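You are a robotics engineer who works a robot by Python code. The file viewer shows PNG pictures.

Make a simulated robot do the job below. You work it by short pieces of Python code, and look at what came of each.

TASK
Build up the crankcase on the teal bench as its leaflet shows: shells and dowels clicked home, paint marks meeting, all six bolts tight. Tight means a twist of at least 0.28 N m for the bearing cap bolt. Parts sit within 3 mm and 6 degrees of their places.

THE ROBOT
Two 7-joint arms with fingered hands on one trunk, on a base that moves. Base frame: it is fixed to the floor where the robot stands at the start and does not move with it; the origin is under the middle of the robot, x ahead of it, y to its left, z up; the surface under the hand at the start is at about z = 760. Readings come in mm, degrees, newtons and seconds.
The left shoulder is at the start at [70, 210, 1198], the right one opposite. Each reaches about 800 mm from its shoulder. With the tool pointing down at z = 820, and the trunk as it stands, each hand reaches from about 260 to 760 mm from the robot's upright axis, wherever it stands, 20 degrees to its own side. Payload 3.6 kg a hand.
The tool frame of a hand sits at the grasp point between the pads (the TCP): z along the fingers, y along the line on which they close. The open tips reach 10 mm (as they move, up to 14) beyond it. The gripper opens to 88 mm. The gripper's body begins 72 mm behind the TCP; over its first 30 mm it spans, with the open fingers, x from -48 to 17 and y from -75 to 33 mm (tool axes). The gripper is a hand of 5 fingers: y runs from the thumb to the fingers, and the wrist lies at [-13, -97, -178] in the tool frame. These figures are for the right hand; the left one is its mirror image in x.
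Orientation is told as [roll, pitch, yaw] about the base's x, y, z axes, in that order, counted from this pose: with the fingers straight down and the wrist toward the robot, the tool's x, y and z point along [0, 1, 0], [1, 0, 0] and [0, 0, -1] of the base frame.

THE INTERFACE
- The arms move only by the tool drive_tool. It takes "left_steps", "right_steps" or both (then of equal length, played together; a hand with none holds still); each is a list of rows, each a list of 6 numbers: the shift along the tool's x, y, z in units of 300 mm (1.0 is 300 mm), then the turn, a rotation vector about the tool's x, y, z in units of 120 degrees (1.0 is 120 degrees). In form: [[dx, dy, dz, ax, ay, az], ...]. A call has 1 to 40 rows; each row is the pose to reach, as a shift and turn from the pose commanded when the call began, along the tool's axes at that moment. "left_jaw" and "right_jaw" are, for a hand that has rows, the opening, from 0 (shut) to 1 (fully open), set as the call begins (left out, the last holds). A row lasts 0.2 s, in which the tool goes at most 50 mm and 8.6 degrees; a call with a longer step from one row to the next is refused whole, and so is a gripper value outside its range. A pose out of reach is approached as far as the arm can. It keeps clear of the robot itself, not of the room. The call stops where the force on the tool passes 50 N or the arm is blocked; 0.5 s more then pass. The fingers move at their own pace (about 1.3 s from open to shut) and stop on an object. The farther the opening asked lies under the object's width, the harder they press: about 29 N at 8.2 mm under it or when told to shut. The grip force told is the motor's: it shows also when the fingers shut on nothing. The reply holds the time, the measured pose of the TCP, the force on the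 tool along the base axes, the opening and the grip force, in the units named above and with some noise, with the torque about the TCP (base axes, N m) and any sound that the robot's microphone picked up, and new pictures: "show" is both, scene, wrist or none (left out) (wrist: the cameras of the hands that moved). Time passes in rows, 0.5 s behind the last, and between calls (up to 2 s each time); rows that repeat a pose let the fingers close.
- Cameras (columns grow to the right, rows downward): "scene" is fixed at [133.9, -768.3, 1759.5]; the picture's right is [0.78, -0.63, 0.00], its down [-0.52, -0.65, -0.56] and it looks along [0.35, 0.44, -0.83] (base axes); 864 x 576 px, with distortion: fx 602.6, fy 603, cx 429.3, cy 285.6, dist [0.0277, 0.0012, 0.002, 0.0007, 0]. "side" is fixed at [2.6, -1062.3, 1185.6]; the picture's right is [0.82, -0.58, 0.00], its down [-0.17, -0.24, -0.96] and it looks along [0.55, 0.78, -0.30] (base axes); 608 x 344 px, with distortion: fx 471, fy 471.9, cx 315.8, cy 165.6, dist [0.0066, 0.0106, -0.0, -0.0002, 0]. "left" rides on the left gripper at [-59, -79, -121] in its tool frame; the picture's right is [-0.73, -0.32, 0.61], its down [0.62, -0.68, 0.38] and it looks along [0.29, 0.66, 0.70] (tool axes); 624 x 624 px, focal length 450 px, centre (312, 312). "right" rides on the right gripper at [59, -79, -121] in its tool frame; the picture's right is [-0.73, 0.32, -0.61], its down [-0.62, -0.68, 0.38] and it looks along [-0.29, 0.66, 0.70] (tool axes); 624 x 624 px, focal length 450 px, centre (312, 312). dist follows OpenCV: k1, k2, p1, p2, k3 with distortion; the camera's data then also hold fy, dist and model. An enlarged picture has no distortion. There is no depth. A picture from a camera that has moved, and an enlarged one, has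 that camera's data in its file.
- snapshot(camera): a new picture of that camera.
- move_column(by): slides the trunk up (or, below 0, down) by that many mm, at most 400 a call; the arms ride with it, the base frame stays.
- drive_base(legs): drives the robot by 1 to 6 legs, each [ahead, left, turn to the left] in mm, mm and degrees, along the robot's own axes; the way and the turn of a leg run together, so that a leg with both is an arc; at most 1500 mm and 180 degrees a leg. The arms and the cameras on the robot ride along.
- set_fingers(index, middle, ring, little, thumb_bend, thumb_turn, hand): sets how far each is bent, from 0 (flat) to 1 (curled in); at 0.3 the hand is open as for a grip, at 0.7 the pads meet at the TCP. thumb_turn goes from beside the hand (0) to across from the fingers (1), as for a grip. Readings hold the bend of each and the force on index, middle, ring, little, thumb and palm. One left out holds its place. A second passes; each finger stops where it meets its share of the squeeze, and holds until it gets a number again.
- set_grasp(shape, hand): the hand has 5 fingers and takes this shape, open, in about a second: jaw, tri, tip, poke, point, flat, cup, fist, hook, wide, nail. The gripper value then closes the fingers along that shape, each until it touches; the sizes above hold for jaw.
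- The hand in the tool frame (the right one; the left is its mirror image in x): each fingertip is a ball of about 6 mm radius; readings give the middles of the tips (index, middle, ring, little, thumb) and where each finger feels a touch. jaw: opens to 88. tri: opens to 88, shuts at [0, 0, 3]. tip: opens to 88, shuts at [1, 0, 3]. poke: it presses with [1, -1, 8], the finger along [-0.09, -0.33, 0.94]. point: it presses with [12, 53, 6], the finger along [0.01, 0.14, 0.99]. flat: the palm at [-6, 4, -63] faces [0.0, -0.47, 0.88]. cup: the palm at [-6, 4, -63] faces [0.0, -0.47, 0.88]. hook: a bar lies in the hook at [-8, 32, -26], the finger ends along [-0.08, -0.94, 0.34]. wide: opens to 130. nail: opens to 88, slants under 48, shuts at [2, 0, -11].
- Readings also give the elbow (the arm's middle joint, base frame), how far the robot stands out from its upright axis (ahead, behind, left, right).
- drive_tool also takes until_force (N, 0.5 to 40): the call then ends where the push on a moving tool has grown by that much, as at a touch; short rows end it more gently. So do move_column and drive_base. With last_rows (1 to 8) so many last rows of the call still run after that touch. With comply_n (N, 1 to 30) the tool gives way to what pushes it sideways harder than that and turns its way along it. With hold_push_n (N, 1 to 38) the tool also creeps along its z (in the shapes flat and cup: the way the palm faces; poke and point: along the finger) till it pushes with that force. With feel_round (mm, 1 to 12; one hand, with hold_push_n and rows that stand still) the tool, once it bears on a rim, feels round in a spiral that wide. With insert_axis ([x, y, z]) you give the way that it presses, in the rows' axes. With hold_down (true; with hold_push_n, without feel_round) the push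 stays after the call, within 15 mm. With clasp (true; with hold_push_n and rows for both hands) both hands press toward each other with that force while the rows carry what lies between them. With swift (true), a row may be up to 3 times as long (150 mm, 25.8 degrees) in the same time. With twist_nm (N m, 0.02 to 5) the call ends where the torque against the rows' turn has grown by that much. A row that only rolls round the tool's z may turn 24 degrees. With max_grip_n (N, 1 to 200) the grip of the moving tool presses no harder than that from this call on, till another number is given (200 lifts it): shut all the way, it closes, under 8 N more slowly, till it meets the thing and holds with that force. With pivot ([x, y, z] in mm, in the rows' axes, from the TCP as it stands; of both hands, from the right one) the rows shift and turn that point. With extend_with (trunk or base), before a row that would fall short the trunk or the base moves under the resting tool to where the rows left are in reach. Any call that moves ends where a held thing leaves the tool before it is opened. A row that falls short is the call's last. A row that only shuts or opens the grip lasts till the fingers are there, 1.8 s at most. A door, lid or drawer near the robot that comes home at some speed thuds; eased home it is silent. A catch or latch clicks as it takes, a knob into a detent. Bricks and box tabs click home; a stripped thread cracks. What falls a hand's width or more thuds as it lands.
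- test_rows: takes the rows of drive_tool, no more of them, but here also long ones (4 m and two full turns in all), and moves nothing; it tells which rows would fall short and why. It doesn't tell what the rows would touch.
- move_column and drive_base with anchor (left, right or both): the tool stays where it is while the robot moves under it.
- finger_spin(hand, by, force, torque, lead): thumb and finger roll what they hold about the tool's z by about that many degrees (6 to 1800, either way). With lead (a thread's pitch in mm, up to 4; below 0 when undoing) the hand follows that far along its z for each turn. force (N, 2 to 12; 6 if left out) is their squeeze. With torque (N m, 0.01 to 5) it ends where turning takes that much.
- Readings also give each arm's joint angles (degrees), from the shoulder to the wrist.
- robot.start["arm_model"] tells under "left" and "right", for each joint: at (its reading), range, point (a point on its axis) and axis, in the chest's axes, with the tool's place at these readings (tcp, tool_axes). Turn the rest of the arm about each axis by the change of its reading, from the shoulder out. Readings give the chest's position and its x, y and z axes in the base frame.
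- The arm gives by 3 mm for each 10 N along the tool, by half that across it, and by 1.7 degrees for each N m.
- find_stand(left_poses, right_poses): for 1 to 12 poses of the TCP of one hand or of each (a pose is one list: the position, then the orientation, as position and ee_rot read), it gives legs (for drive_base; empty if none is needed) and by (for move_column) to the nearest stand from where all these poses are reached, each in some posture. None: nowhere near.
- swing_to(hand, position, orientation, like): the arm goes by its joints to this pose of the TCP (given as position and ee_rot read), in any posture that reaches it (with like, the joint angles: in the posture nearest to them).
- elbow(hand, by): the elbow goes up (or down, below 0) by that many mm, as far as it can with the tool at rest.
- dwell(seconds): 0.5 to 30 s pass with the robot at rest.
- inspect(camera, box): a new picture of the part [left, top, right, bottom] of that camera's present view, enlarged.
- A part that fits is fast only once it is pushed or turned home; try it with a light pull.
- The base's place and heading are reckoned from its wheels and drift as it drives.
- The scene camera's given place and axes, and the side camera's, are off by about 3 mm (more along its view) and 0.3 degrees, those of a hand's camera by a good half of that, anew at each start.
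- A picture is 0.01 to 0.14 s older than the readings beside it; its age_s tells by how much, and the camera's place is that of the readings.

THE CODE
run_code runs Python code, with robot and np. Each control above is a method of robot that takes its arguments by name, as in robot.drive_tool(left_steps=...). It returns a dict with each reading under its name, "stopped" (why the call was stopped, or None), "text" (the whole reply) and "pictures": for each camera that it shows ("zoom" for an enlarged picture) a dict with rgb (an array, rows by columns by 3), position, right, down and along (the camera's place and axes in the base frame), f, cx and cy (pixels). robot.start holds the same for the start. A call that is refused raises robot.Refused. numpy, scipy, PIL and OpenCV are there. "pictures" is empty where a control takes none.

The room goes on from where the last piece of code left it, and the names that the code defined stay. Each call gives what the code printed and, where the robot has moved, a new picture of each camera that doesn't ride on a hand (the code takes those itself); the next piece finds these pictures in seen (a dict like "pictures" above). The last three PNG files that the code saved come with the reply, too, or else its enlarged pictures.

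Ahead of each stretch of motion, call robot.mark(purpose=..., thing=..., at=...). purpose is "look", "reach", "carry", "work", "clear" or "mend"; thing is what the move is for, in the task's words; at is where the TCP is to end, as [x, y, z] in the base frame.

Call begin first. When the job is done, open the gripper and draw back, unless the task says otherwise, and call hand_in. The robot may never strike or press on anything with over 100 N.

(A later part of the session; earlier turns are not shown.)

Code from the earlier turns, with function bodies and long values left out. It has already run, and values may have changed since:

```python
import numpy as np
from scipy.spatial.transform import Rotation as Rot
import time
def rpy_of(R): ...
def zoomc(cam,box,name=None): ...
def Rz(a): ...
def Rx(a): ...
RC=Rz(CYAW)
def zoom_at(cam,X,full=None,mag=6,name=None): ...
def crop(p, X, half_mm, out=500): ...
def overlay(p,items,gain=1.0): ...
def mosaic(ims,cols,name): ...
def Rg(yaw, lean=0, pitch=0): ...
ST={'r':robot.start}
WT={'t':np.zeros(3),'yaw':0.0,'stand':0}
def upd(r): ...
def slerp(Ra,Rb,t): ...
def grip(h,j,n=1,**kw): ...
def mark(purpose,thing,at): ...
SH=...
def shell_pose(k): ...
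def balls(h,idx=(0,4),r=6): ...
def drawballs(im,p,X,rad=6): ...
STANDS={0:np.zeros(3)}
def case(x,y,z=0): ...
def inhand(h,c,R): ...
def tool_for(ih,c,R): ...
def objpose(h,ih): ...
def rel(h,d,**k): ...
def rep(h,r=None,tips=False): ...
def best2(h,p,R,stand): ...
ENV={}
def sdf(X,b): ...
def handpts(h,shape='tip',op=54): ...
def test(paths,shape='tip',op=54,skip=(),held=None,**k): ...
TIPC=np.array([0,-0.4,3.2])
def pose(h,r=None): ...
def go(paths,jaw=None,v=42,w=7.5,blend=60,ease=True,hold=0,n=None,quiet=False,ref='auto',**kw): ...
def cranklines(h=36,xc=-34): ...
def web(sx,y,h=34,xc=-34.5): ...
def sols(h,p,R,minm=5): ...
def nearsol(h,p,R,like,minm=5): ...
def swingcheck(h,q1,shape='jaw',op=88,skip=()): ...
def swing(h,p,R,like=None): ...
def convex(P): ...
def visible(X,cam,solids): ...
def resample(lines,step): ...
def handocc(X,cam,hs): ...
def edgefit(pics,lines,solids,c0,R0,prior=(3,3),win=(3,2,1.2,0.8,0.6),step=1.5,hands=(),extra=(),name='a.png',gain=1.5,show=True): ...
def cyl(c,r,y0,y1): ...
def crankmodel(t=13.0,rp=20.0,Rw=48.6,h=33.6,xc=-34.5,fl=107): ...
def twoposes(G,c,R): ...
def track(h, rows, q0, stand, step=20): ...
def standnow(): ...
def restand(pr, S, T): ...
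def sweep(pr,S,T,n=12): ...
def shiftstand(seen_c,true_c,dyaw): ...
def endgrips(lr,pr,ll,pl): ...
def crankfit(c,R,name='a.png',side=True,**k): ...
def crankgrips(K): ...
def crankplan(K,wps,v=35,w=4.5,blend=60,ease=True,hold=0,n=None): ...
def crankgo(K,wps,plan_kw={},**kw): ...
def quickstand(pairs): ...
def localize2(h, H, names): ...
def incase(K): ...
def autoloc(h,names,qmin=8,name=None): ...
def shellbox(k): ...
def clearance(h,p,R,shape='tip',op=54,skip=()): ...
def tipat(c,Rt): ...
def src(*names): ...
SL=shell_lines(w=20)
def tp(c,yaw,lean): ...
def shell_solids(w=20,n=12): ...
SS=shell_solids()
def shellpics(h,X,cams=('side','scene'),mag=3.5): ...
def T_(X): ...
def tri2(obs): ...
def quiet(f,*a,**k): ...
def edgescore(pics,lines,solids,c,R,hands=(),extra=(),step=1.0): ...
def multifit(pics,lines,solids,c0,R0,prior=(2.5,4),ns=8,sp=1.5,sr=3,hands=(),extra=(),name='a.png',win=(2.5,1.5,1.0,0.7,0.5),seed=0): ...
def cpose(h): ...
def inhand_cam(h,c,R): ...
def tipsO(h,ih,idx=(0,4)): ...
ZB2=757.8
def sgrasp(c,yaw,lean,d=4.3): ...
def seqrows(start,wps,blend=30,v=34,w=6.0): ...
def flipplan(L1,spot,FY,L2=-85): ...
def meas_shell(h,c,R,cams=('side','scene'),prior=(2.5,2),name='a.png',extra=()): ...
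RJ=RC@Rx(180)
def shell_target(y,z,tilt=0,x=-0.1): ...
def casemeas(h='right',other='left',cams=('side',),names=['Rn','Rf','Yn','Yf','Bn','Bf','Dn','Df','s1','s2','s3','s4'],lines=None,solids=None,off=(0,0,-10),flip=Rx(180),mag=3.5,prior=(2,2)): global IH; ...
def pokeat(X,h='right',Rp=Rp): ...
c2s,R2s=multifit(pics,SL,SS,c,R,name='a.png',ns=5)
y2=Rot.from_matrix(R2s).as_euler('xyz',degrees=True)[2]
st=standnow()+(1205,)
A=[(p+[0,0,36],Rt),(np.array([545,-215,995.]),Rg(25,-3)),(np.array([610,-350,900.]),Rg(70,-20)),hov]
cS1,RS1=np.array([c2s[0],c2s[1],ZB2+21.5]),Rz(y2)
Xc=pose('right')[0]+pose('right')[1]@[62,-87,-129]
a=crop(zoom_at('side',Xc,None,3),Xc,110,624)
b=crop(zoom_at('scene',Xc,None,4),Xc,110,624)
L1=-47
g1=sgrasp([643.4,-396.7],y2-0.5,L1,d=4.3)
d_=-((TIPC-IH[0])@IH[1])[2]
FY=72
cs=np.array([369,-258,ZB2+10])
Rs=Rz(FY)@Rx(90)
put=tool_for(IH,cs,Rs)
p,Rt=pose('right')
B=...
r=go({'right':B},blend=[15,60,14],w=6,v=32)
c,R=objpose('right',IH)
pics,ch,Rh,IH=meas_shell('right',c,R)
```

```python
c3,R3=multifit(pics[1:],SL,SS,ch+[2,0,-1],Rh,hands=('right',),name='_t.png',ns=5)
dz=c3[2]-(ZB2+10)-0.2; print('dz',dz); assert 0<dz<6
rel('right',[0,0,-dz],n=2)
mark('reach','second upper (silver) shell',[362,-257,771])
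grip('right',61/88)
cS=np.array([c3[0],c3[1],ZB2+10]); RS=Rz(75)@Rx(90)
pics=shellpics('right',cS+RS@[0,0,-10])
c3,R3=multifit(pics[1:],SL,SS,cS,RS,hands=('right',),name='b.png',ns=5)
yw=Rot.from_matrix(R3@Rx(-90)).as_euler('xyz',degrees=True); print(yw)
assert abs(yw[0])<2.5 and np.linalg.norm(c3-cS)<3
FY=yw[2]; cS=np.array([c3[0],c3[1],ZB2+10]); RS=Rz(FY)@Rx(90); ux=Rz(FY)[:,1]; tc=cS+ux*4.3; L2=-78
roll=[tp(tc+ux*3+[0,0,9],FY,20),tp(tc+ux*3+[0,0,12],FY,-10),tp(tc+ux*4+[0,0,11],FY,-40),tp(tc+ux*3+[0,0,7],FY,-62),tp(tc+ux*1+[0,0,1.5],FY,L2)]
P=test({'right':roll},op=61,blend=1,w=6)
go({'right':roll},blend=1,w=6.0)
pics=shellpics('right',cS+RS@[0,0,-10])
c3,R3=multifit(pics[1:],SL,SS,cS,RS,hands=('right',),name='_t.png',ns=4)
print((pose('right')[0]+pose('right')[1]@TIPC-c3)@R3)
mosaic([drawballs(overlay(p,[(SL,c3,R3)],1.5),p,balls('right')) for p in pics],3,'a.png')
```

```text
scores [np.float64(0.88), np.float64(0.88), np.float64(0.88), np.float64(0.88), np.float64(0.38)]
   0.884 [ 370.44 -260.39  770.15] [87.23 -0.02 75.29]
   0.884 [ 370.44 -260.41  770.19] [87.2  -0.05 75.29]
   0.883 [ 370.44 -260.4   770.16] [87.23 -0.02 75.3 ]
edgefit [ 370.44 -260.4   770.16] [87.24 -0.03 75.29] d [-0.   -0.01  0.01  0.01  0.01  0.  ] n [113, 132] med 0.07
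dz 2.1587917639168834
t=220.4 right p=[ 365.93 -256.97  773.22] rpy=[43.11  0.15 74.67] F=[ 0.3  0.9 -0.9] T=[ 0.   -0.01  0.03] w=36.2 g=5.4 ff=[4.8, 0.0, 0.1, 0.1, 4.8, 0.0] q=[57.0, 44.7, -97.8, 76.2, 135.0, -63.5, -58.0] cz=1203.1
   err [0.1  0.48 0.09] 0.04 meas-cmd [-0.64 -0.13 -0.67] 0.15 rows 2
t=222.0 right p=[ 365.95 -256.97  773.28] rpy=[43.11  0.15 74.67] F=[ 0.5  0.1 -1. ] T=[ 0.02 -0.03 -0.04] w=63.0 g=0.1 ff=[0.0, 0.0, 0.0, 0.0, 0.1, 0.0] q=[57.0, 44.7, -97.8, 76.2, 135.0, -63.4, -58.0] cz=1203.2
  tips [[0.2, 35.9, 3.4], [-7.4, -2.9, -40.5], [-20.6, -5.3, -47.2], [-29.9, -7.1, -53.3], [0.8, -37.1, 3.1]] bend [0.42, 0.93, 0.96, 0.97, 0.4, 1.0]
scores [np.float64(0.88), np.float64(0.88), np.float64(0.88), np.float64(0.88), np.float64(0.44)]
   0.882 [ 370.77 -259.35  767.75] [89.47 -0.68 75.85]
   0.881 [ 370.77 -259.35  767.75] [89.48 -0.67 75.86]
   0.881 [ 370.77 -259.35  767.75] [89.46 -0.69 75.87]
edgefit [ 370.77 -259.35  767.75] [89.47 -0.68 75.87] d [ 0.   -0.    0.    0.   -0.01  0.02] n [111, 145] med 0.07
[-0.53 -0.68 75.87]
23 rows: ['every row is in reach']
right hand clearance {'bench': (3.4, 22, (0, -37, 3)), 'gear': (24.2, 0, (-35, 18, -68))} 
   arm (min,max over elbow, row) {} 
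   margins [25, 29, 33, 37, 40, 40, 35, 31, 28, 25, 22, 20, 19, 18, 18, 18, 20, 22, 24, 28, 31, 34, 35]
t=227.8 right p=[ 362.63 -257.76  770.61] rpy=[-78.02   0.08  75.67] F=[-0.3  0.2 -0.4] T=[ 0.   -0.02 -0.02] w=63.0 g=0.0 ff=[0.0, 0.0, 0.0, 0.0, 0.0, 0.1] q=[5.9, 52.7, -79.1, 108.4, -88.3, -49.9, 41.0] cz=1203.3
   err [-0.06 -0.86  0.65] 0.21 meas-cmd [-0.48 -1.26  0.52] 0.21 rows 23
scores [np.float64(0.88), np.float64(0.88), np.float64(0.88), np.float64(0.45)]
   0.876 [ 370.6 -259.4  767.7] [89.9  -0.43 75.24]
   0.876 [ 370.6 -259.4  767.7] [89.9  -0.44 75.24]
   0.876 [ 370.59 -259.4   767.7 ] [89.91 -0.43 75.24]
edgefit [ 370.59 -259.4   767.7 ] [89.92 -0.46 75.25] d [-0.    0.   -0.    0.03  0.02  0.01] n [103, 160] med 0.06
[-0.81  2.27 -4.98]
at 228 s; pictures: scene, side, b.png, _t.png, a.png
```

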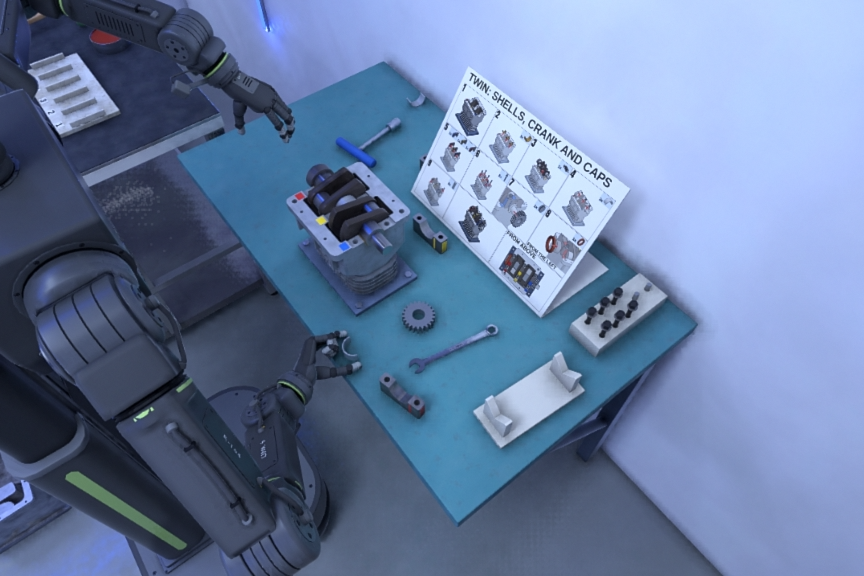

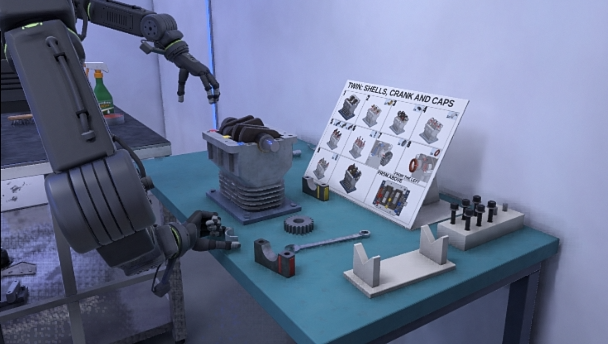

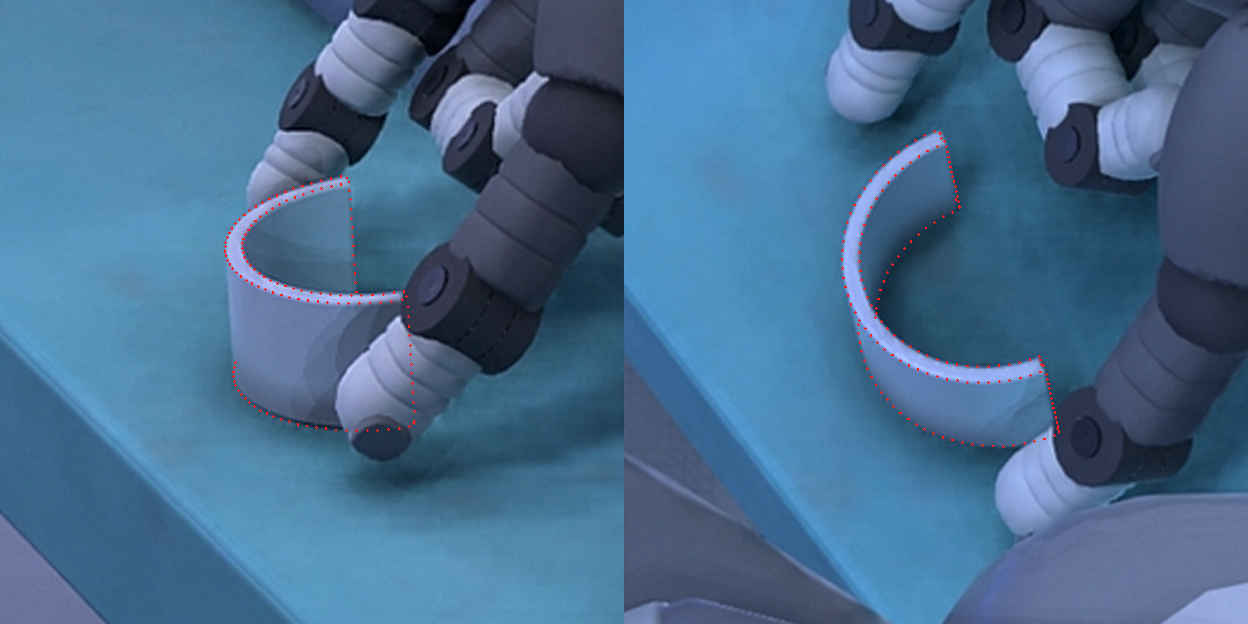

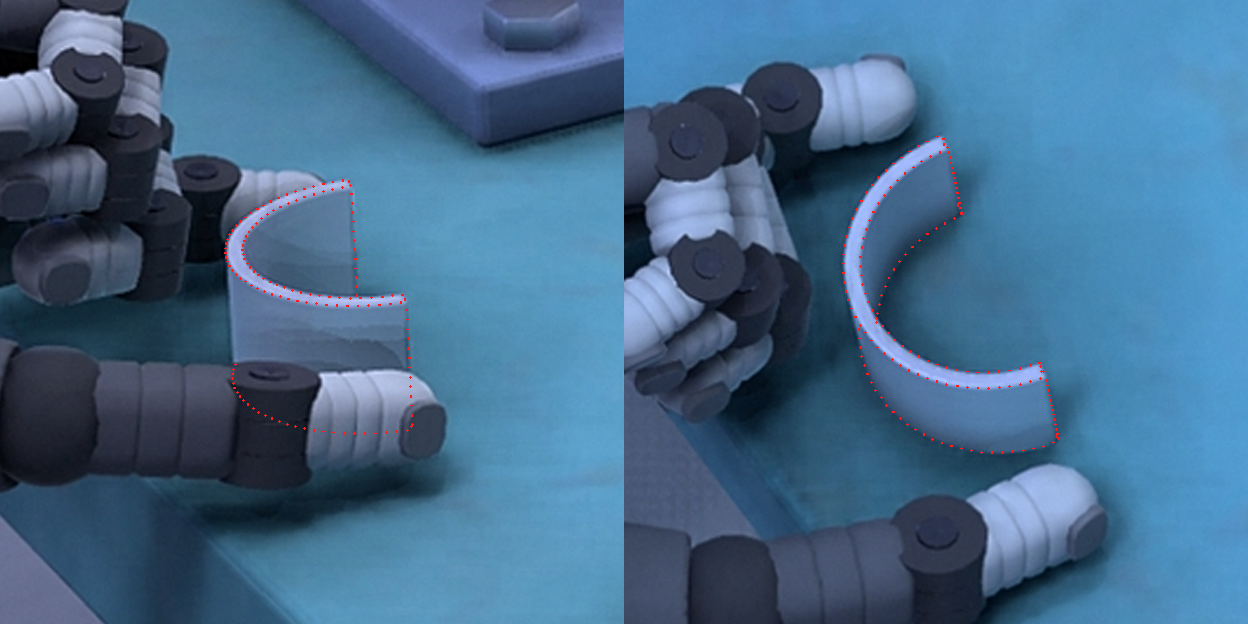

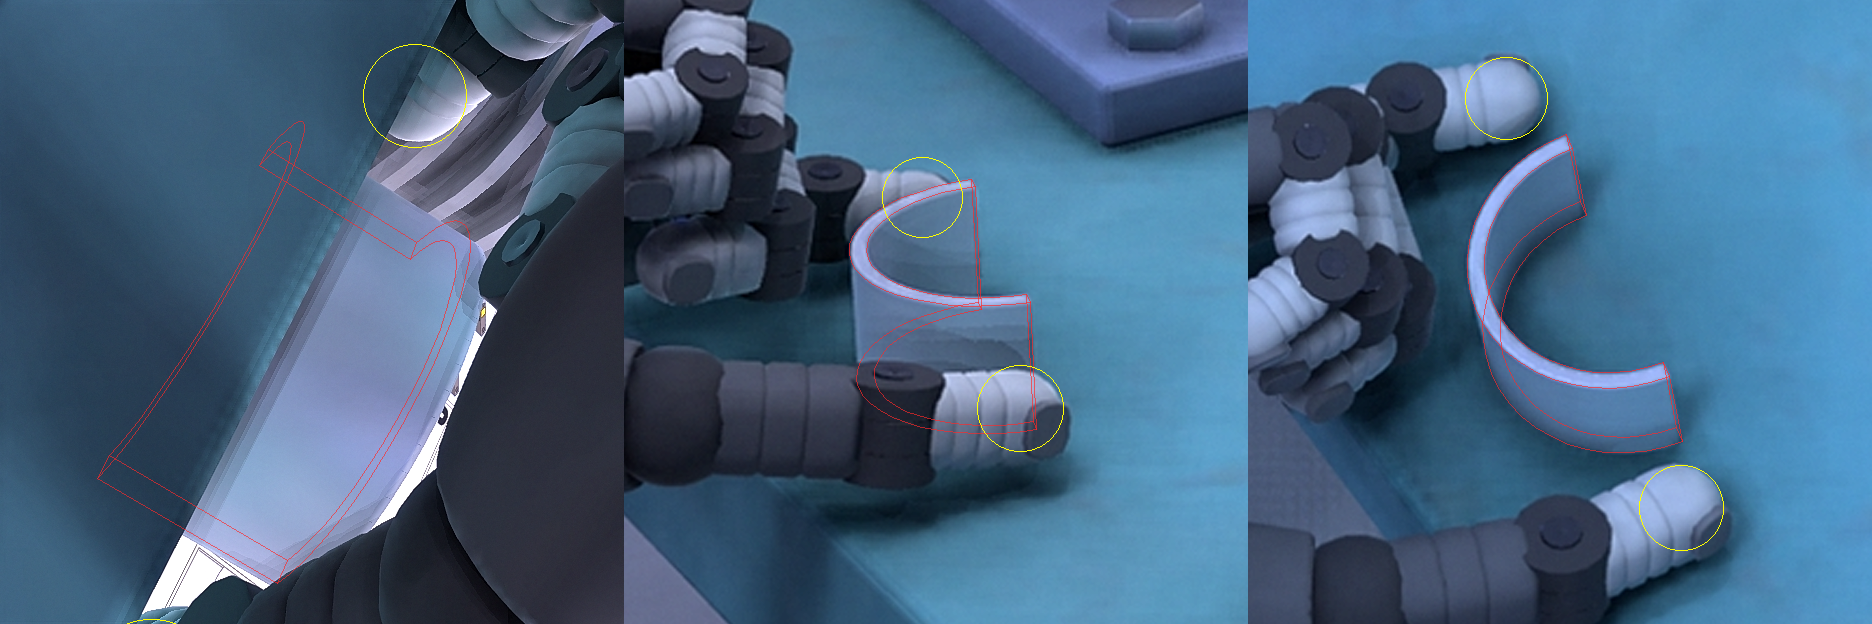

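```python
p,Rt=pose('right')
go({'right':[(p+RS@np.array([0.7,-0.8,1.4]),Rt)]},jaw={'right':0},n=1,hold=6,max_grip_n=5)
r=ST['r']; assert 33<r['right_gripper_width']<40 and r['right_finger_force']>3.5
pics=shellpics('right',cS+RS@[0,0,-10])
c3,R3=multifit(pics[1:],SL,SS,cS,RS,hands=('right',),name='c.png',ns=5)
IH=inhand('right',c3,R3); tpc=(TIPC-IH[0])@IH[1]; print(tpc); assert 2<-tpc[2]<5.5
hov=tool_for(IH,case(0,-78.5,38),RC@Rx(3)@Rx(180)); hov=(hov[0]+[1,-1.5,1],hov[1]); print(hov[0],rpy_of(hov[1]))
p,Rt=pose('right')
Dp=[(p+[0,0,26],slerp(Rt,Rg(72,-64),0.5)),(np.array([425,-290,835.]),Rg(60,-26)),(np.array([485,-295,930.]),Rg(34,2)),(np.array([495,-225,1000.]),Rg(10,12)),hov]
P=test({'right':Dp},op=38,blend=[15,40,50,30],v=32,w=6)
v,Q=track('right',P['right'],ST['r']['right_joint angles'],st); print(v); assert v>8
mark('carry','second upper (silver) shell',tool_for(IH,case(0,-75,4),RJ)[0])
r=go({'right':Dp},blend=[15,40,50,30],v=32,w=6)
if not r['stopped']: pj,c5,R5=casemeas(prior=(2.5,3))
```

```text
t=229.8 right p=[ 363.44 -256.99  769.49] rpy=[-78.04   0.11  75.73] F=[ 0.5  1.  -0.8] T=[ 0.03  0.   -0.01] w=37.1 g=4.8 ff=[4.5, 0.1, 0.1, 0.0, 4.8, 0.0] q=[6.1, 52.4, -79.1, 108.0, -88.2, -49.7, 41.1] cz=1203.3
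   err [-0.72  0.44 -0.32] 0.06 meas-cmd [-1.3  -0.25 -0.1 ] 0.14 rows 7
scores [np.float64(0.87), np.float64(0.87), np.float64(0.87), np.float64(0.87), np.float64(0.56)]
   0.869 [ 370.4  -259.77  767.81] [90.   -0.09 75.11]
   0.869 [ 370.4  -259.77  767.81] [89.99 -0.09 75.11]
   0.868 [ 370.41 -259.78  767.84] [89.91 -0.1  75.15]
edgefit [ 370.39 -259.78  767.81] [90.04 -0.08 75.07] d [-0.01 -0.   -0.    0.01  0.04 -0.04] n [103, 129] med 0.07
[ 0.54  1.01 -4.3 ]
[ 492.66 -175.6   974.55] [14.92 -0.66 -1.  ]
24 rows: ['every row is in reach']
right hand clearance {'bench': (11.2, 0, (0, -25, 3)), 'crankin': (12.1, 23, (0, -25, 3)), 'nose': (24.4, 23, (0, -25, 3))} 
   arm (min,max over elbow, row) {} 
   margins [32, 26, 22, 19, 17, 15, 15, 15, 15, 16, 17, 19, 20, 21, 23, 24, 24, 24, 23, 22, 21, 20, 20, 20]
13.646327537283366
t=235.2 right p=[ 491.55 -174.87  973.53] rpy=[15.03 -0.7  -0.96] F=[-0.1 -0.5  0.4] T=[-0.01  0.02  0.  ] w=35.9 g=4.7 ff=[4.6, 0.0, 0.0, 0.0, 4.5, 0.0] q=[65.8, 44.6, -75.3, 124.4, 40.4, -74.9, 82.6] cz=1202.8
   err [-1.11  0.73 -1.01] 0.13 meas-cmd [-1.51  0.98 -1.38] 0.17 rows 24
right ['Yn', 'Yf', 'Df', 's2', 's3', 's4']
localize right [-0.96  0.64 -0.02 -0.04  0.    0.22] res [0.04 0.04 0.02 0.04 0.04 0.04]
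left ['Rn', 'Dn', 'Df', 's1', 's3', 's4']
localize left [-2.1   0.8  -1.06 -0.03 -0.07  0.08] res [0.05 0.03 0.05 0.04 0.07 0.05]
scores [np.float64(0.66), np.float64(0.66), np.float64(0.65), np.float64(0.47), np.float64(0.39)]
   0.659 [ 490.4  -173.83  963.55] [-178.04   -0.88   -0.32]
   0.658 [ 490.39 -173.82  963.56] [-178.01   -0.87   -0.32]
   0.655 [ 490.42 -173.8   963.54] [-177.98   -0.91   -0.39]
edgefit [ 490.4  -173.83  963.55] [-178.04   -0.87   -0.31] d [-0.01 -0.01  0.01 -0.    0.01  0.02] n [91, 66, 0] med 0.07
in case [ -0.36 -80.32  35.34] [ 1.96 -0.87  0.85]
TIPC in part [-0.05 -0.95 -6.45] tips in case [[ 22.18 -79.94  41.97]
 [-28.31 -80.91  41.16]] [15.09 -0.71 -0.82]
at 235 s; pictures: scene, side, c.png, _t.png, a.png
```

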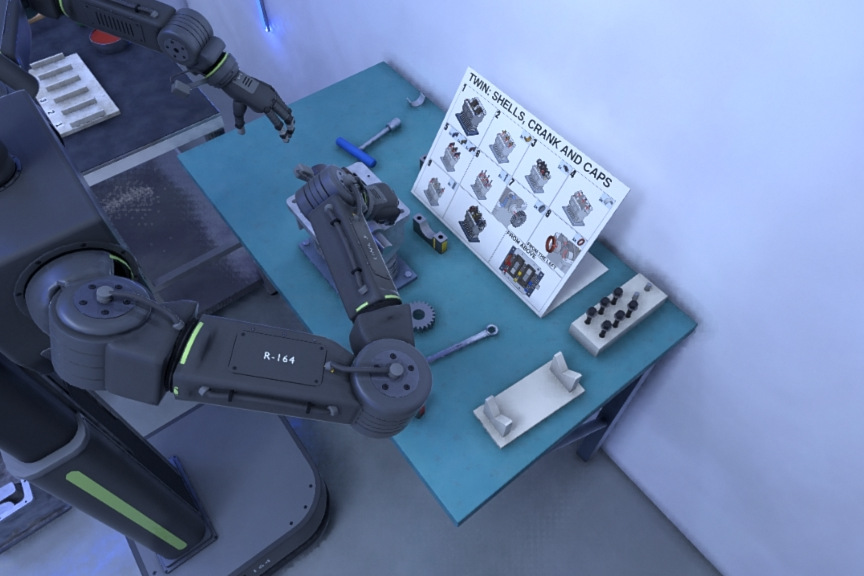

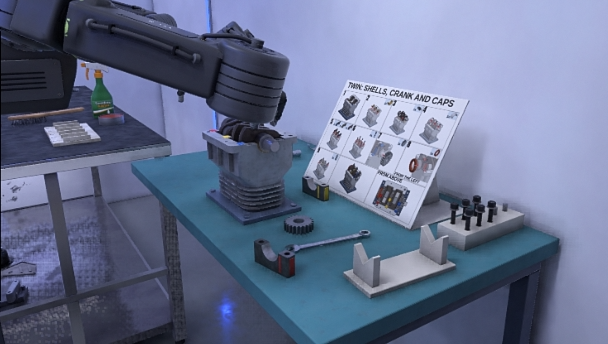

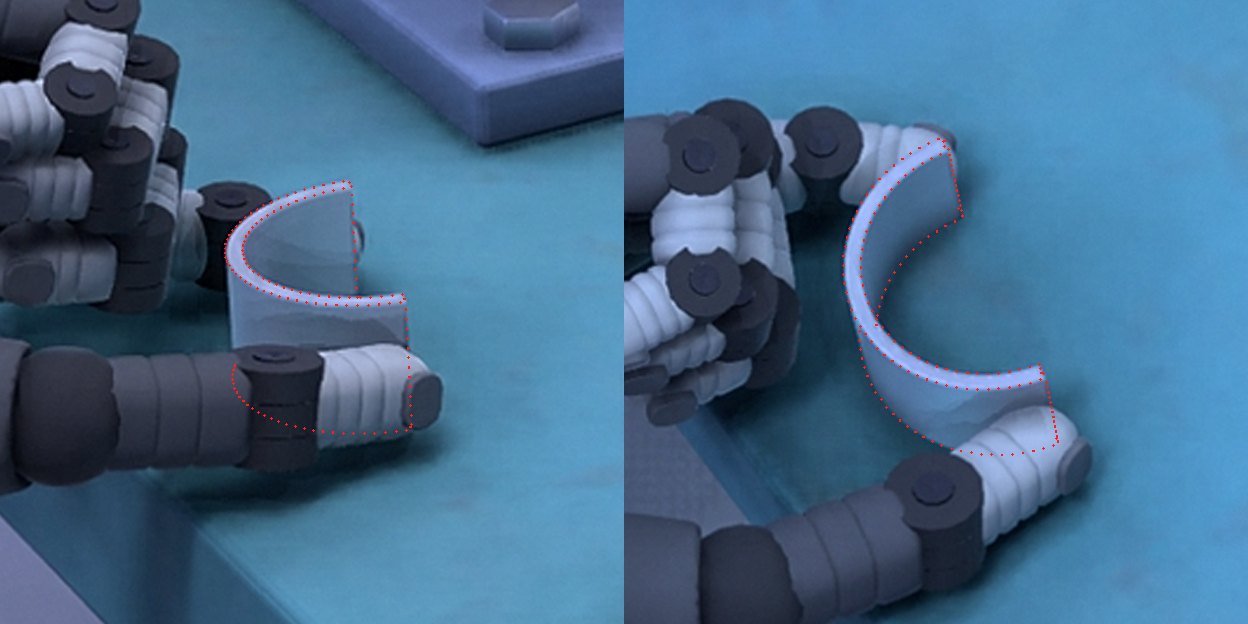

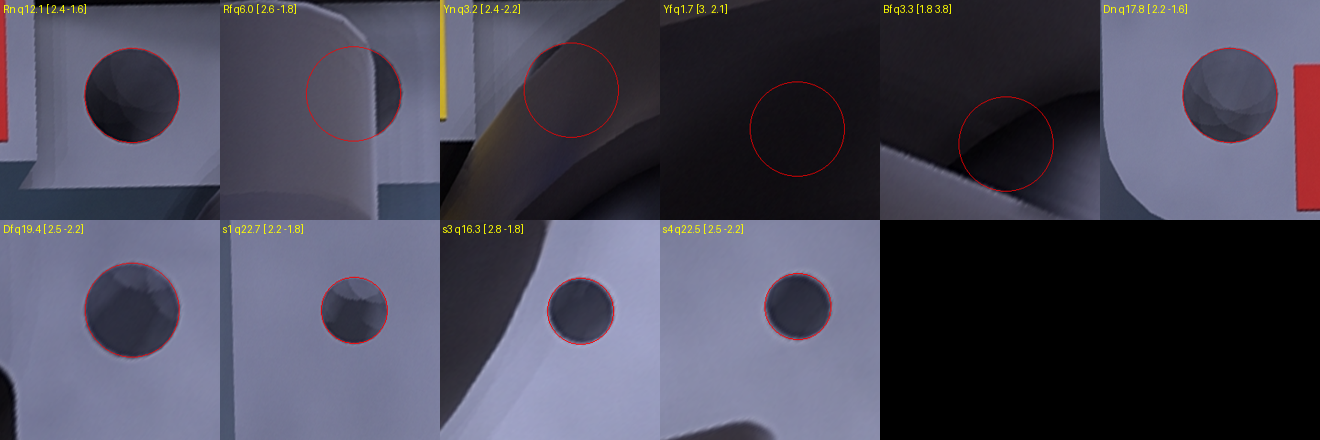

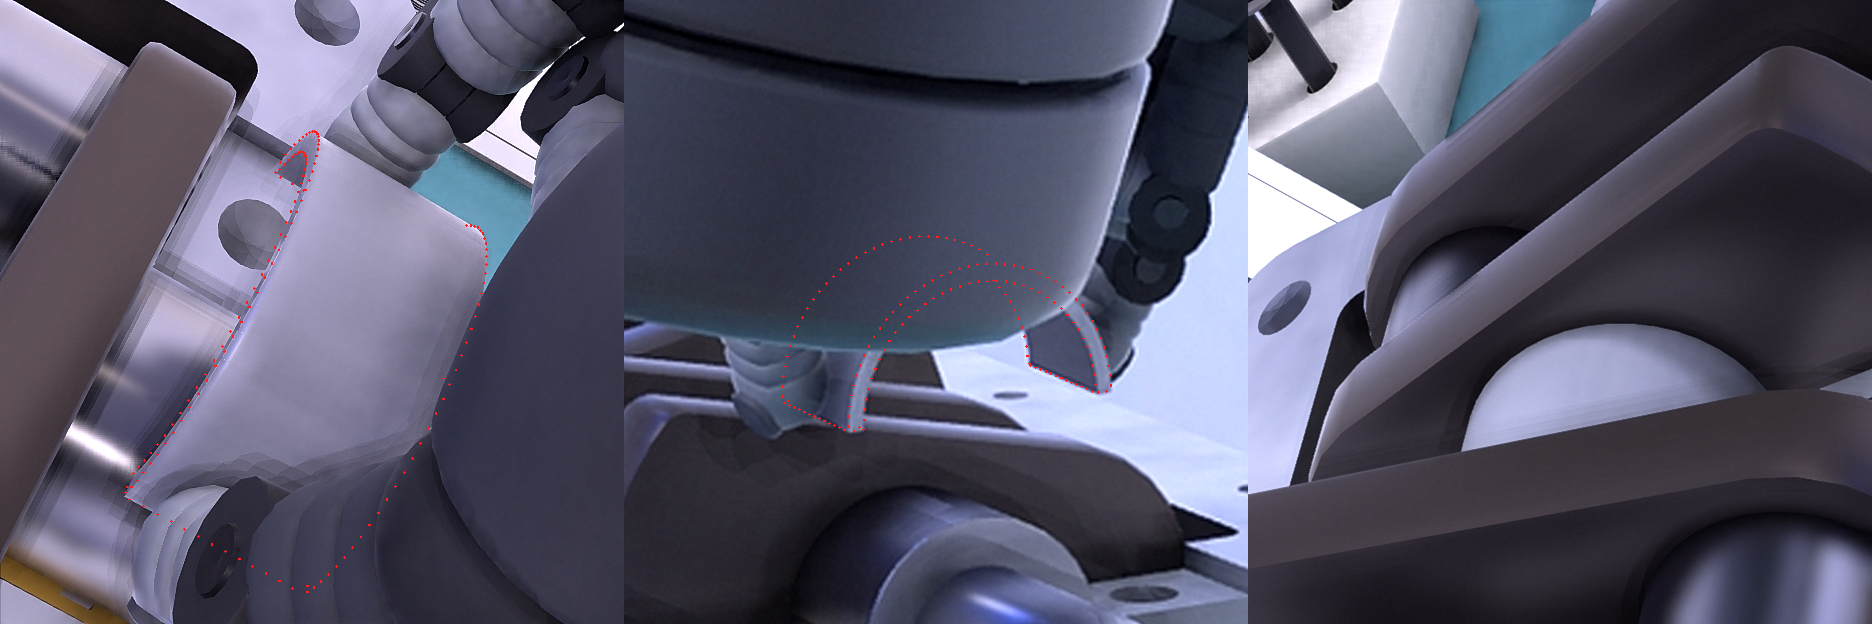

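```python
t1=shell_target(-76.0,20,0.5); t2=shell_target(-75.0,10,0); t3=shell_target(-75.0,2.6,0)
r=go({'right':[t1,t2,t3]},blend=4,v=5,w=2.5,until_force=2.5)
pj,c5,R5=casemeas(other=None)
```

```text
t=237.5 right p=[ 492.33 -168.2   941.29] rpy=[13.03  0.23 -1.77] F=[-1.1 -0.5 -0.5] T=[ 0.01 -0.01 -0.02] w=33.9 g=4.9 ff=[5.0, 0.1, 0.0, 0.0, 4.8, 0.1] q=[69.3, 42.4, -84.5, 121.6, 37.4, -72.7, 87.5] cz=1202.8
   err [1.21 0.11 0.92] 0.16 meas-cmd [-0.66  2.16 -0.2 ] 0.13 rows 9
right ['Yn', 'Yf', 'Df', 's2', 's3', 's4']
localize right [-0.5  -0.18 -0.44 -0.01 -0.    0.02] res [0.04 0.01 0.01 0.02 0.01 0.  ]
scores [np.float64(0.63), np.float64(0.62), np.float64(0.59), np.float64(0.55), np.float64(0.51)]
   0.628 [ 489.1  -168.63  929.63] [177.28  -0.89  -1.52]
   0.623 [ 491.42 -170.08  930.17] [173.46  -4.31   1.02]
   0.589 [ 492.23 -168.95  930.3 ] [176.35  -4.65  -1.42]
edgefit [ 488.94 -168.68  929.6 ] [177.35  -0.81  -1.41] d [-0.17 -0.04 -0.03  0.07  0.08  0.11] n [40, 81] med 0.11
in case [ -1.93 -75.19   1.39] [-2.65 -0.81 -0.25]
TIPC in part [ 2.05 -1.3  -8.27] tips in case [[ 22.02 -73.63   9.44]
 [-26.79 -73.71   9.53]] [13.    0.27 -1.75]
at 238 s; pictures: scene, side, _t.png, a.png
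```

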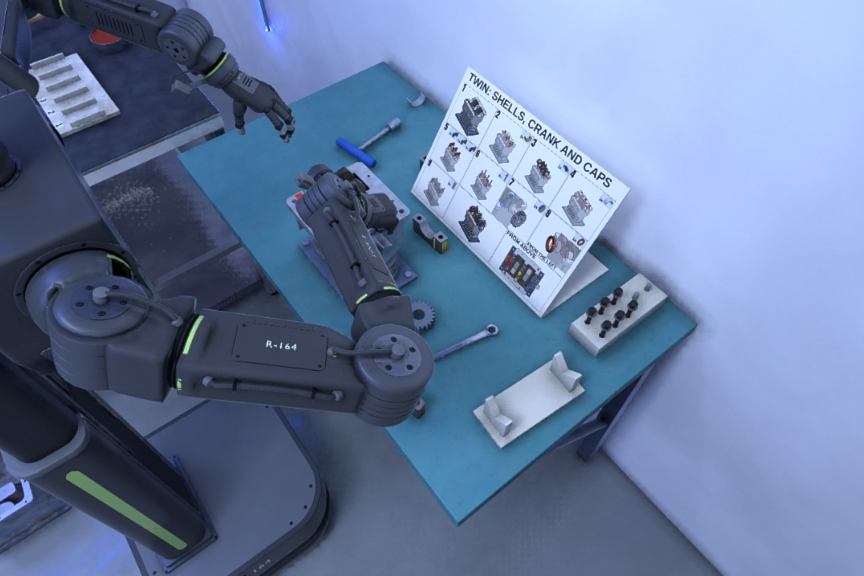

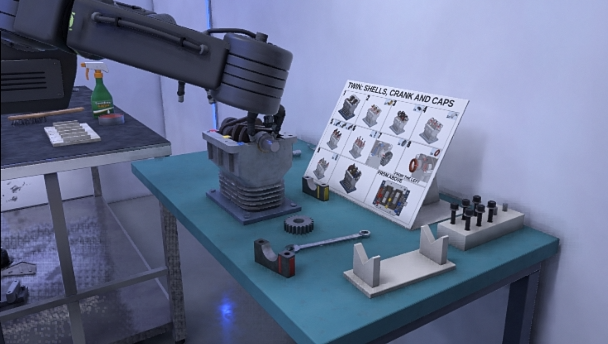

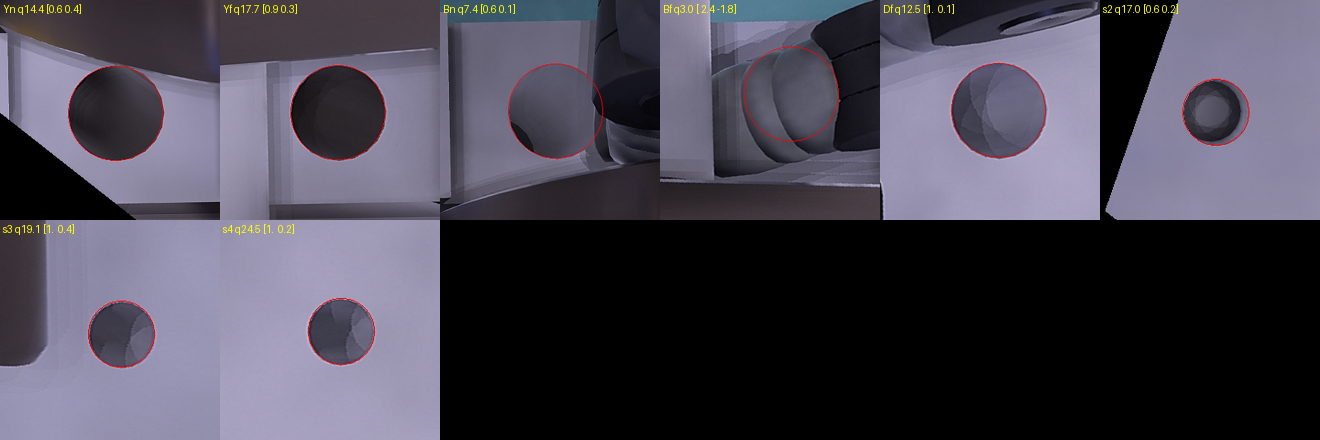

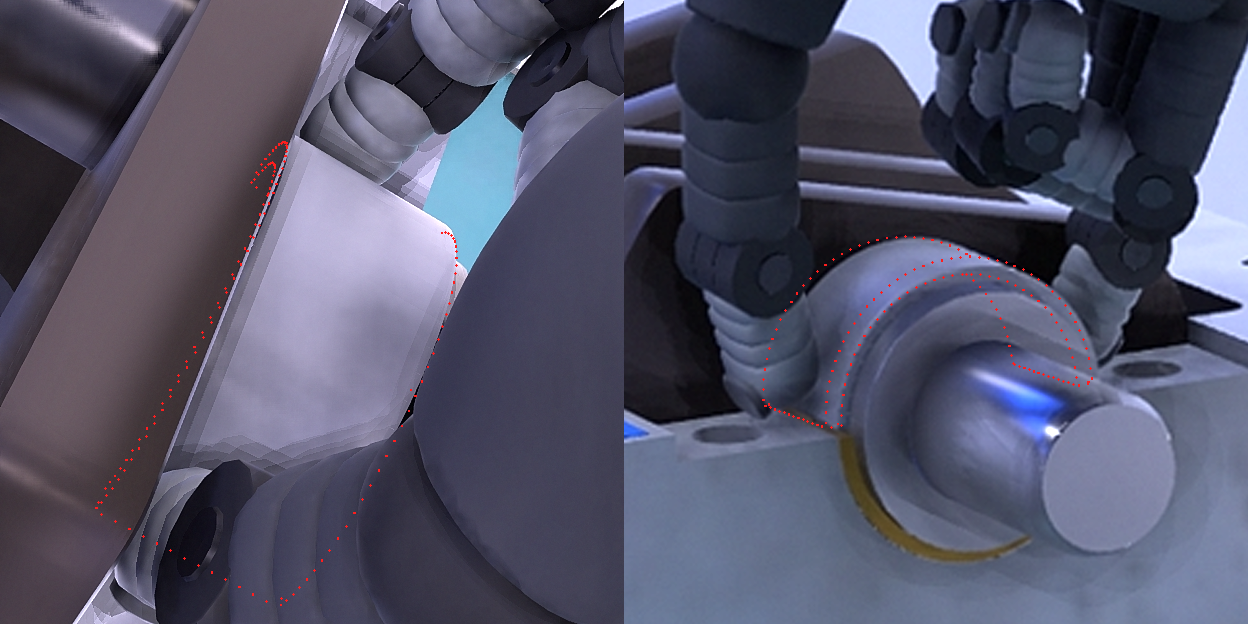

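```python
mark('clear','second upper (silver) shell',case(0,-90,55))
grip('right',49/88)
p,Rt=pose('right')
go({'right':[(p+[0,-5,26],Rt),(p+[0,-14,46],Rt)]},blend=8,v=18)
c,R=case(-0.1,-74.3,0),RC@Rx(180)
IH=inhand('right',c,R)
pj,c5,R5=casemeas(other=None)
```

```text
t=239.2 right p=[ 492.62 -168.3   941.1 ] rpy=[13.03  0.23 -1.78] F=[ 0.6 -0.1  0.3] T=[-0.04 -0.02 -0.01] w=51.2 g=0.0 ff=[0.1, 0.1, 0.0, 0.1, 0.0, 0.1] q=[69.3, 42.4, -84.5, 121.5, 37.4, -72.6, 87.5] cz=1202.8
  tips [[0.0, 30.8, 3.9], [-7.4, -3.1, -39.7], [-21.9, -4.8, -46.9], [-31.6, -5.8, -53.9], [-0.2, -32.3, 3.0]] bend [0.47, 0.93, 0.96, 0.98, 0.47, 1.0]
t=240.7 right p=[ 492.81 -182.63  986.33] rpy=[13.07  0.19 -1.79] F=[0.6 0.1 0.4] T=[ 0.   -0.01  0.02] w=51.2 g=0.0 ff=[0.0, 0.0, 0.0, 0.0, 0.0, 0.1] q=[80.6, 45.6, -88.9, 124.2, 46.0, -71.6, 88.7] cz=1204.4
   err [ 0.19 -0.32 -0.77] 0.05 meas-cmd [ 0.27  0.83 -1.45] 0.09 rows 5
right ['Yf', 'Bf', 'Df', 's2', 's3', 's4']
localize right [-1.45  1.51 -0.07 -0.02  0.03  0.07] res [0.01 0.06 0.01 0.01 0.03 0.03]
scores [np.float64(0.89), np.float64(0.89), np.float64(0.89), np.float64(0.75), np.float64(0.61)]
   0.894 [ 491.01 -168.16  927.91] [-179.37    0.2    -0.96]
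   0.893 [ 491.01 -168.17  927.91] [-179.41    0.18   -0.97]
   0.893 [ 491.   -168.18  927.91] [-179.42    0.19   -0.98]
edgefit [ 491.   -168.18  927.91] [-179.42    0.21   -0.97] d [-0.   -0.02 -0.   -0.05  0.02 -0.01] n [96, 91] med 0.07
in case [  0.13 -74.65  -0.3 ] [0.58 0.21 0.19]
TIPC in part [  0.34  11.57 -55.22] tips in case [[ 31.91 -86.94  54.  ]
 [-31.18 -86.68  55.06]] [13.05  0.2  -1.75]
at 241 s; pictures: scene, side, _t.png, a.png
```

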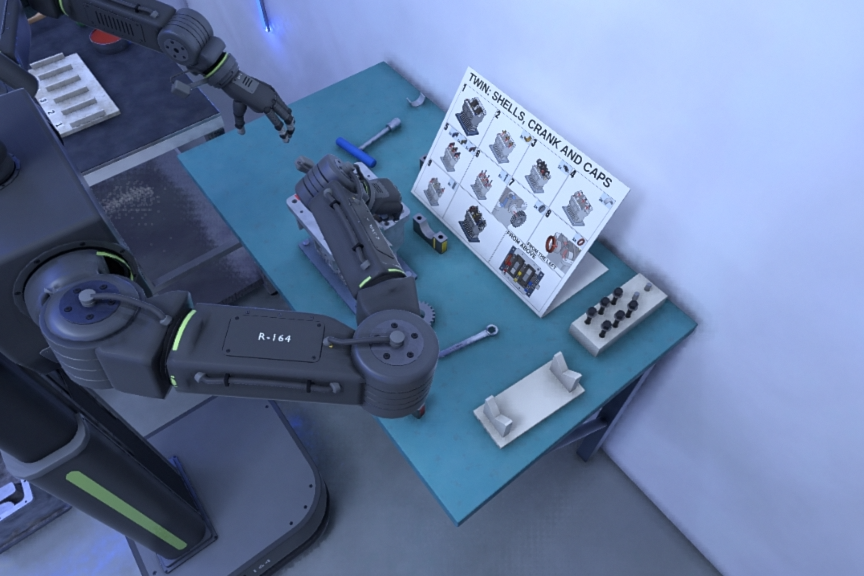

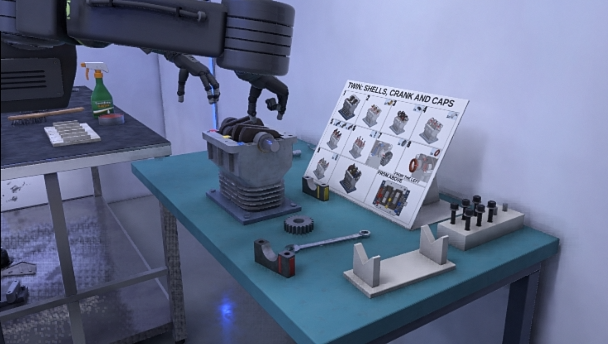

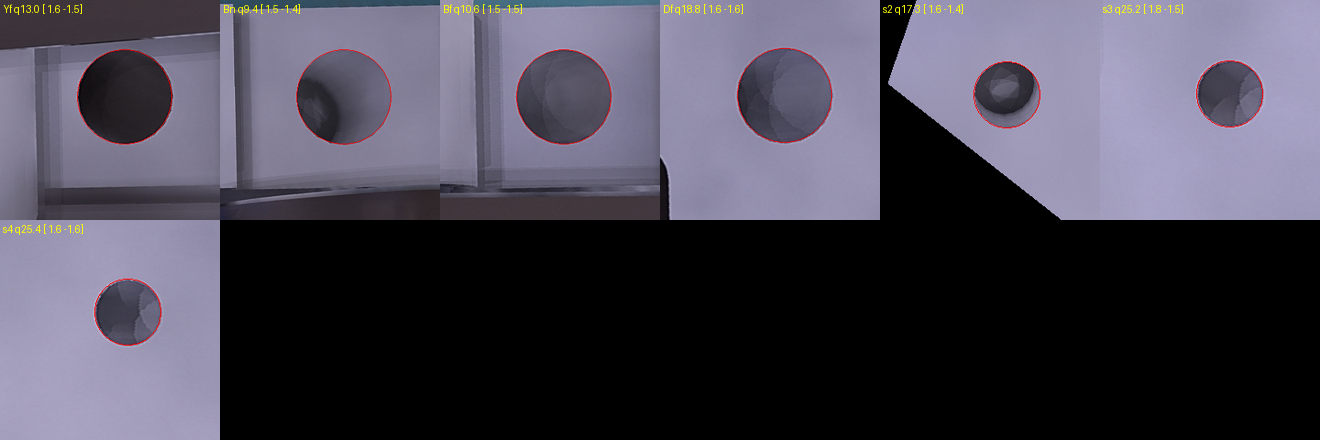

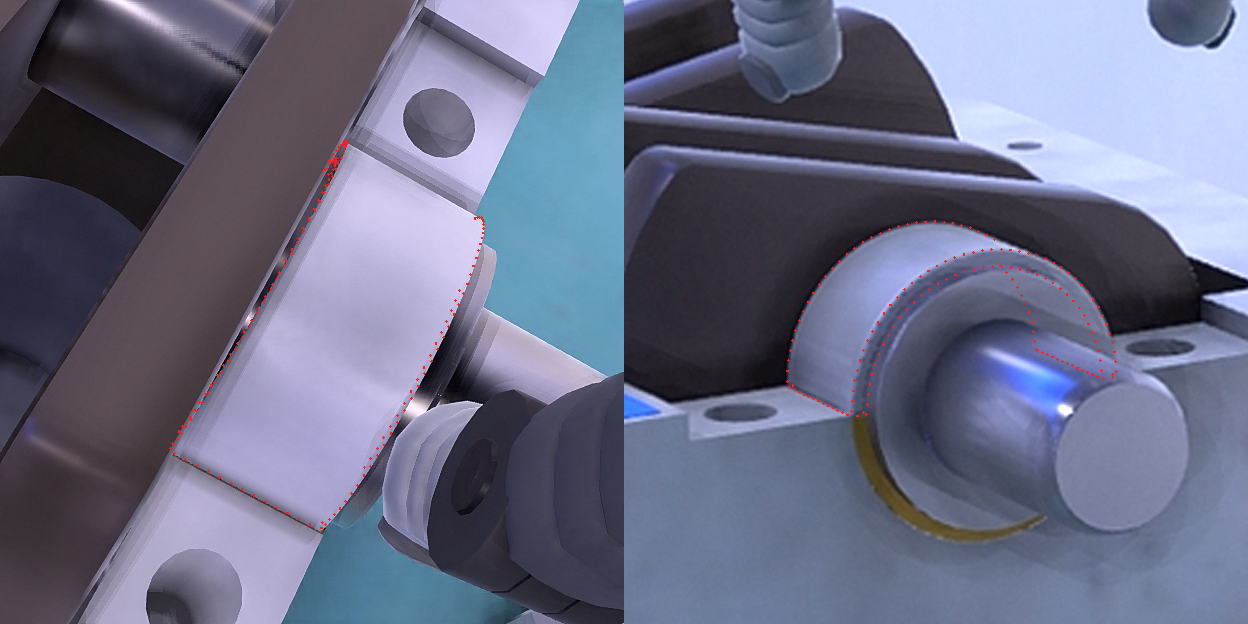

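```python
print(STANDS,WT); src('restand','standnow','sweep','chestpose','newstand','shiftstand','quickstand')
for k in('twrench','blucap','yelcap','seal','sidetable','leaflet','rack'): print(k,ENV[k][0],Rot.from_matrix(ENV[k][1]).as_euler('xyz',degrees=True),ENV[k][2])
c,R=shell_pose('S3')
pics=[crop(zoom_at(cam,c+[0,0,-10]),c+[0,0,-10],45,624) for cam in('scene',)]
z=zoomc('scene',[270,40,486,184],'b.png')
y3=SH['S3'][1]
for L1 in(44,48,52,56):
    g=sgrasp(c,y3,L1); S=handpts('left','tip',61); S[-1,3]=17; X=g[0]+S[:,:3]@g[1].T
    print(L1,{k:round(float((sdf(X,b)-S[:,3]).min()),1) for k,b in ENV.items() if (sdf(X,b)-S[:,3]).min()<30},round(float((sdf(X,ENV['bench'])-S[:,3])[-1]),1))
```

```text
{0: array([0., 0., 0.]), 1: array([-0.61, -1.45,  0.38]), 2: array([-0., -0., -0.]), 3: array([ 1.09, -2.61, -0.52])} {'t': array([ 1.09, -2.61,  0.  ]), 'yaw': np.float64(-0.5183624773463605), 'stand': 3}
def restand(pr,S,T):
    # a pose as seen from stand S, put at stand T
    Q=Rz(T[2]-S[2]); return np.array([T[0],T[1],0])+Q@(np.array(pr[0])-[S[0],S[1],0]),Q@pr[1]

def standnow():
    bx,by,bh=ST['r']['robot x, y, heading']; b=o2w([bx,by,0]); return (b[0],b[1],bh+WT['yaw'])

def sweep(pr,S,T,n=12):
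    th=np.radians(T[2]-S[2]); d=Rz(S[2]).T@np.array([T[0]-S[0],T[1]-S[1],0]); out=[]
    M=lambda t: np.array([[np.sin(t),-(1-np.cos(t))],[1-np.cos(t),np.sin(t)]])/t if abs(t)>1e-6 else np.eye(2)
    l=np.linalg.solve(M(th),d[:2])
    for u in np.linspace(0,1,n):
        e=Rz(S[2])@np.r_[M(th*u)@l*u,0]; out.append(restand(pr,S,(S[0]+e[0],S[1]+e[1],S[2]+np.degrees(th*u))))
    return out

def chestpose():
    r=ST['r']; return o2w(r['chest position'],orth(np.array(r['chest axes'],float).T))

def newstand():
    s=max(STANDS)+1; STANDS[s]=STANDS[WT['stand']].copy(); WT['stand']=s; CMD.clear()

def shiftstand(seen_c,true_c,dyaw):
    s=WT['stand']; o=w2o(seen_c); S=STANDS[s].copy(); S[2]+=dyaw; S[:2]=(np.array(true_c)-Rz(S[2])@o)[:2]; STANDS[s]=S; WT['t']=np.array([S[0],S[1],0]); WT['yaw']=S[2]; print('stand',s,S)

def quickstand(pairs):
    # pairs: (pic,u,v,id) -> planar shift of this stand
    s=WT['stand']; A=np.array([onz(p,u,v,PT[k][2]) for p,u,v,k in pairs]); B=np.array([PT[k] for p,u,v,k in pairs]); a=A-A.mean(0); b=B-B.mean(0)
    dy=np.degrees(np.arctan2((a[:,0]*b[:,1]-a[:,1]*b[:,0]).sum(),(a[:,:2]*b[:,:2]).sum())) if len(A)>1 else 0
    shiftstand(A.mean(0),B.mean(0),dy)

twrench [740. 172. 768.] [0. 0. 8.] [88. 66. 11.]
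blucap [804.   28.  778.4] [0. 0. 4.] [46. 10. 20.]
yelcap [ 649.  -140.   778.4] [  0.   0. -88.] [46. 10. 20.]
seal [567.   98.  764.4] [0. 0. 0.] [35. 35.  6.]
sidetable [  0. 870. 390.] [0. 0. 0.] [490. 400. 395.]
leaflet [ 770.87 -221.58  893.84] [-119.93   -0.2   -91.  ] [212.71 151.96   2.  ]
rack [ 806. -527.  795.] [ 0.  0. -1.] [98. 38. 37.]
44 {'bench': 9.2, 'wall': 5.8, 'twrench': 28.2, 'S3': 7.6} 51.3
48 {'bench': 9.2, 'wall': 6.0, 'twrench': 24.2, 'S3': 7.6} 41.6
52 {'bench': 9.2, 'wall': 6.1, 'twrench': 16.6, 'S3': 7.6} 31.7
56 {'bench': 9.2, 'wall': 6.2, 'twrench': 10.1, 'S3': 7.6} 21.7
at 241 s; pictures: b.png
```

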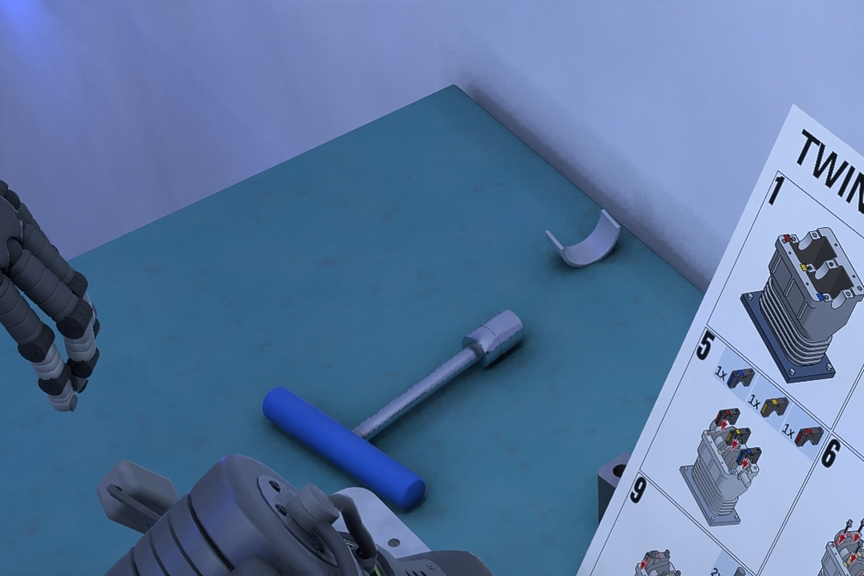

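```python
c3s=shell_pose('S3')[0]
def xedge(y): return 329.0+0.0202*(y+262)
P1=sgrasp(c3s,y3,50); P4=tp(case(0,75,9),-1.2,-4); P4h=tp(case(0,85,55),-1.2,-4); P5=(np.array([804,28,792.]),Rg(4,-5))
res=[]
t0=time.time()
for bx in(100,130,160,190):
  for by in(0,50,100,150):
    for hd in(-45,-30,-15,0,15):
      for zc in(1150,1210,1270):
        S=(bx,by,hd,zc); m1=best2('left',*P1,S); 
        if m1[0]<12: continue
        m4=min(best2('left',*P4,S)[0],best2('left',*P4h,S)[0]); m5=best2('left',*P5,S)
        if min(m4,m5[0])<8: continue
        bb=(-99,)
        for ys in(180,230,280):
            for psi in(-72,-90):
                c_=[xedge(ys)+38,ys,ZB2+11]; mm=min(best2('left',*tp(c_,psi,l),S)[0] for l in(-40,20,86))
                if mm>bb[0]: bb=(mm,ys,psi)
        res.append((min(m1[0],m4,m5[0],bb[0]),S,round(m1[0]),round(m1[2]),round(m4),round(m5[0]),bb))
res.sort(key=lambda t:-t[0]); print(time.time()-t0)
for t in res[:25]: print(t)
```

```text
0.4551689624786377
(np.float64(8.751261414764429), (190, 100, -15, 1210), 23, 595, 9, 28, (np.float64(8.751261414764429), 280, -90))
(np.float64(8.414469847550833), (190, 150, -30, 1270), 17, 599, 8, 28, (np.float64(18.22462447411391), 180, -90))
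(np.float64(8.108243975638686), (190, 150, -30, 1210), 22, 564, 10, 24, (np.float64(8.108243975638686), 280, -90))
(np.float64(7.835647374450559), (160, 150, -30, 1210), 25, 588, 11, 27, (np.float64(7.835647374450559), 280, -90))
(np.float64(-2.1673192171236337), (160, 100, -15, 1150), 21, 592, 11, 28, (np.float64(-2.1673192171236337), 280, -90))
(np.float64(-3.0554304298918282), (190, 100, -15, 1150), 18, 566, 9, 25, (np.float64(-3.0554304298918282), 280, -90))
(np.float64(-3.641602193592689), (130, 150, -30, 1150), 24, 584, 13, 26, (np.float64(-3.641602193592689), 280, -90))
(np.float64(-3.7814086245845147), (190, 150, -15, 1150), 16, 584, 9, 25, (np.float64(-3.7814086245845147), 180, -72))
(np.float64(-3.823175013446644), (190, 150, -30, 1150), 18, 534, 9, 21, (np.float64(-3.823175013446644), 280, -90))
(np.float64(-4.1501381431459095), (160, 150, -30, 1150), 21, 559, 11, 24, (np.float64(-4.1501381431459095), 280, -90))
at 241 s; pictures: none, as the robot has not moved
```

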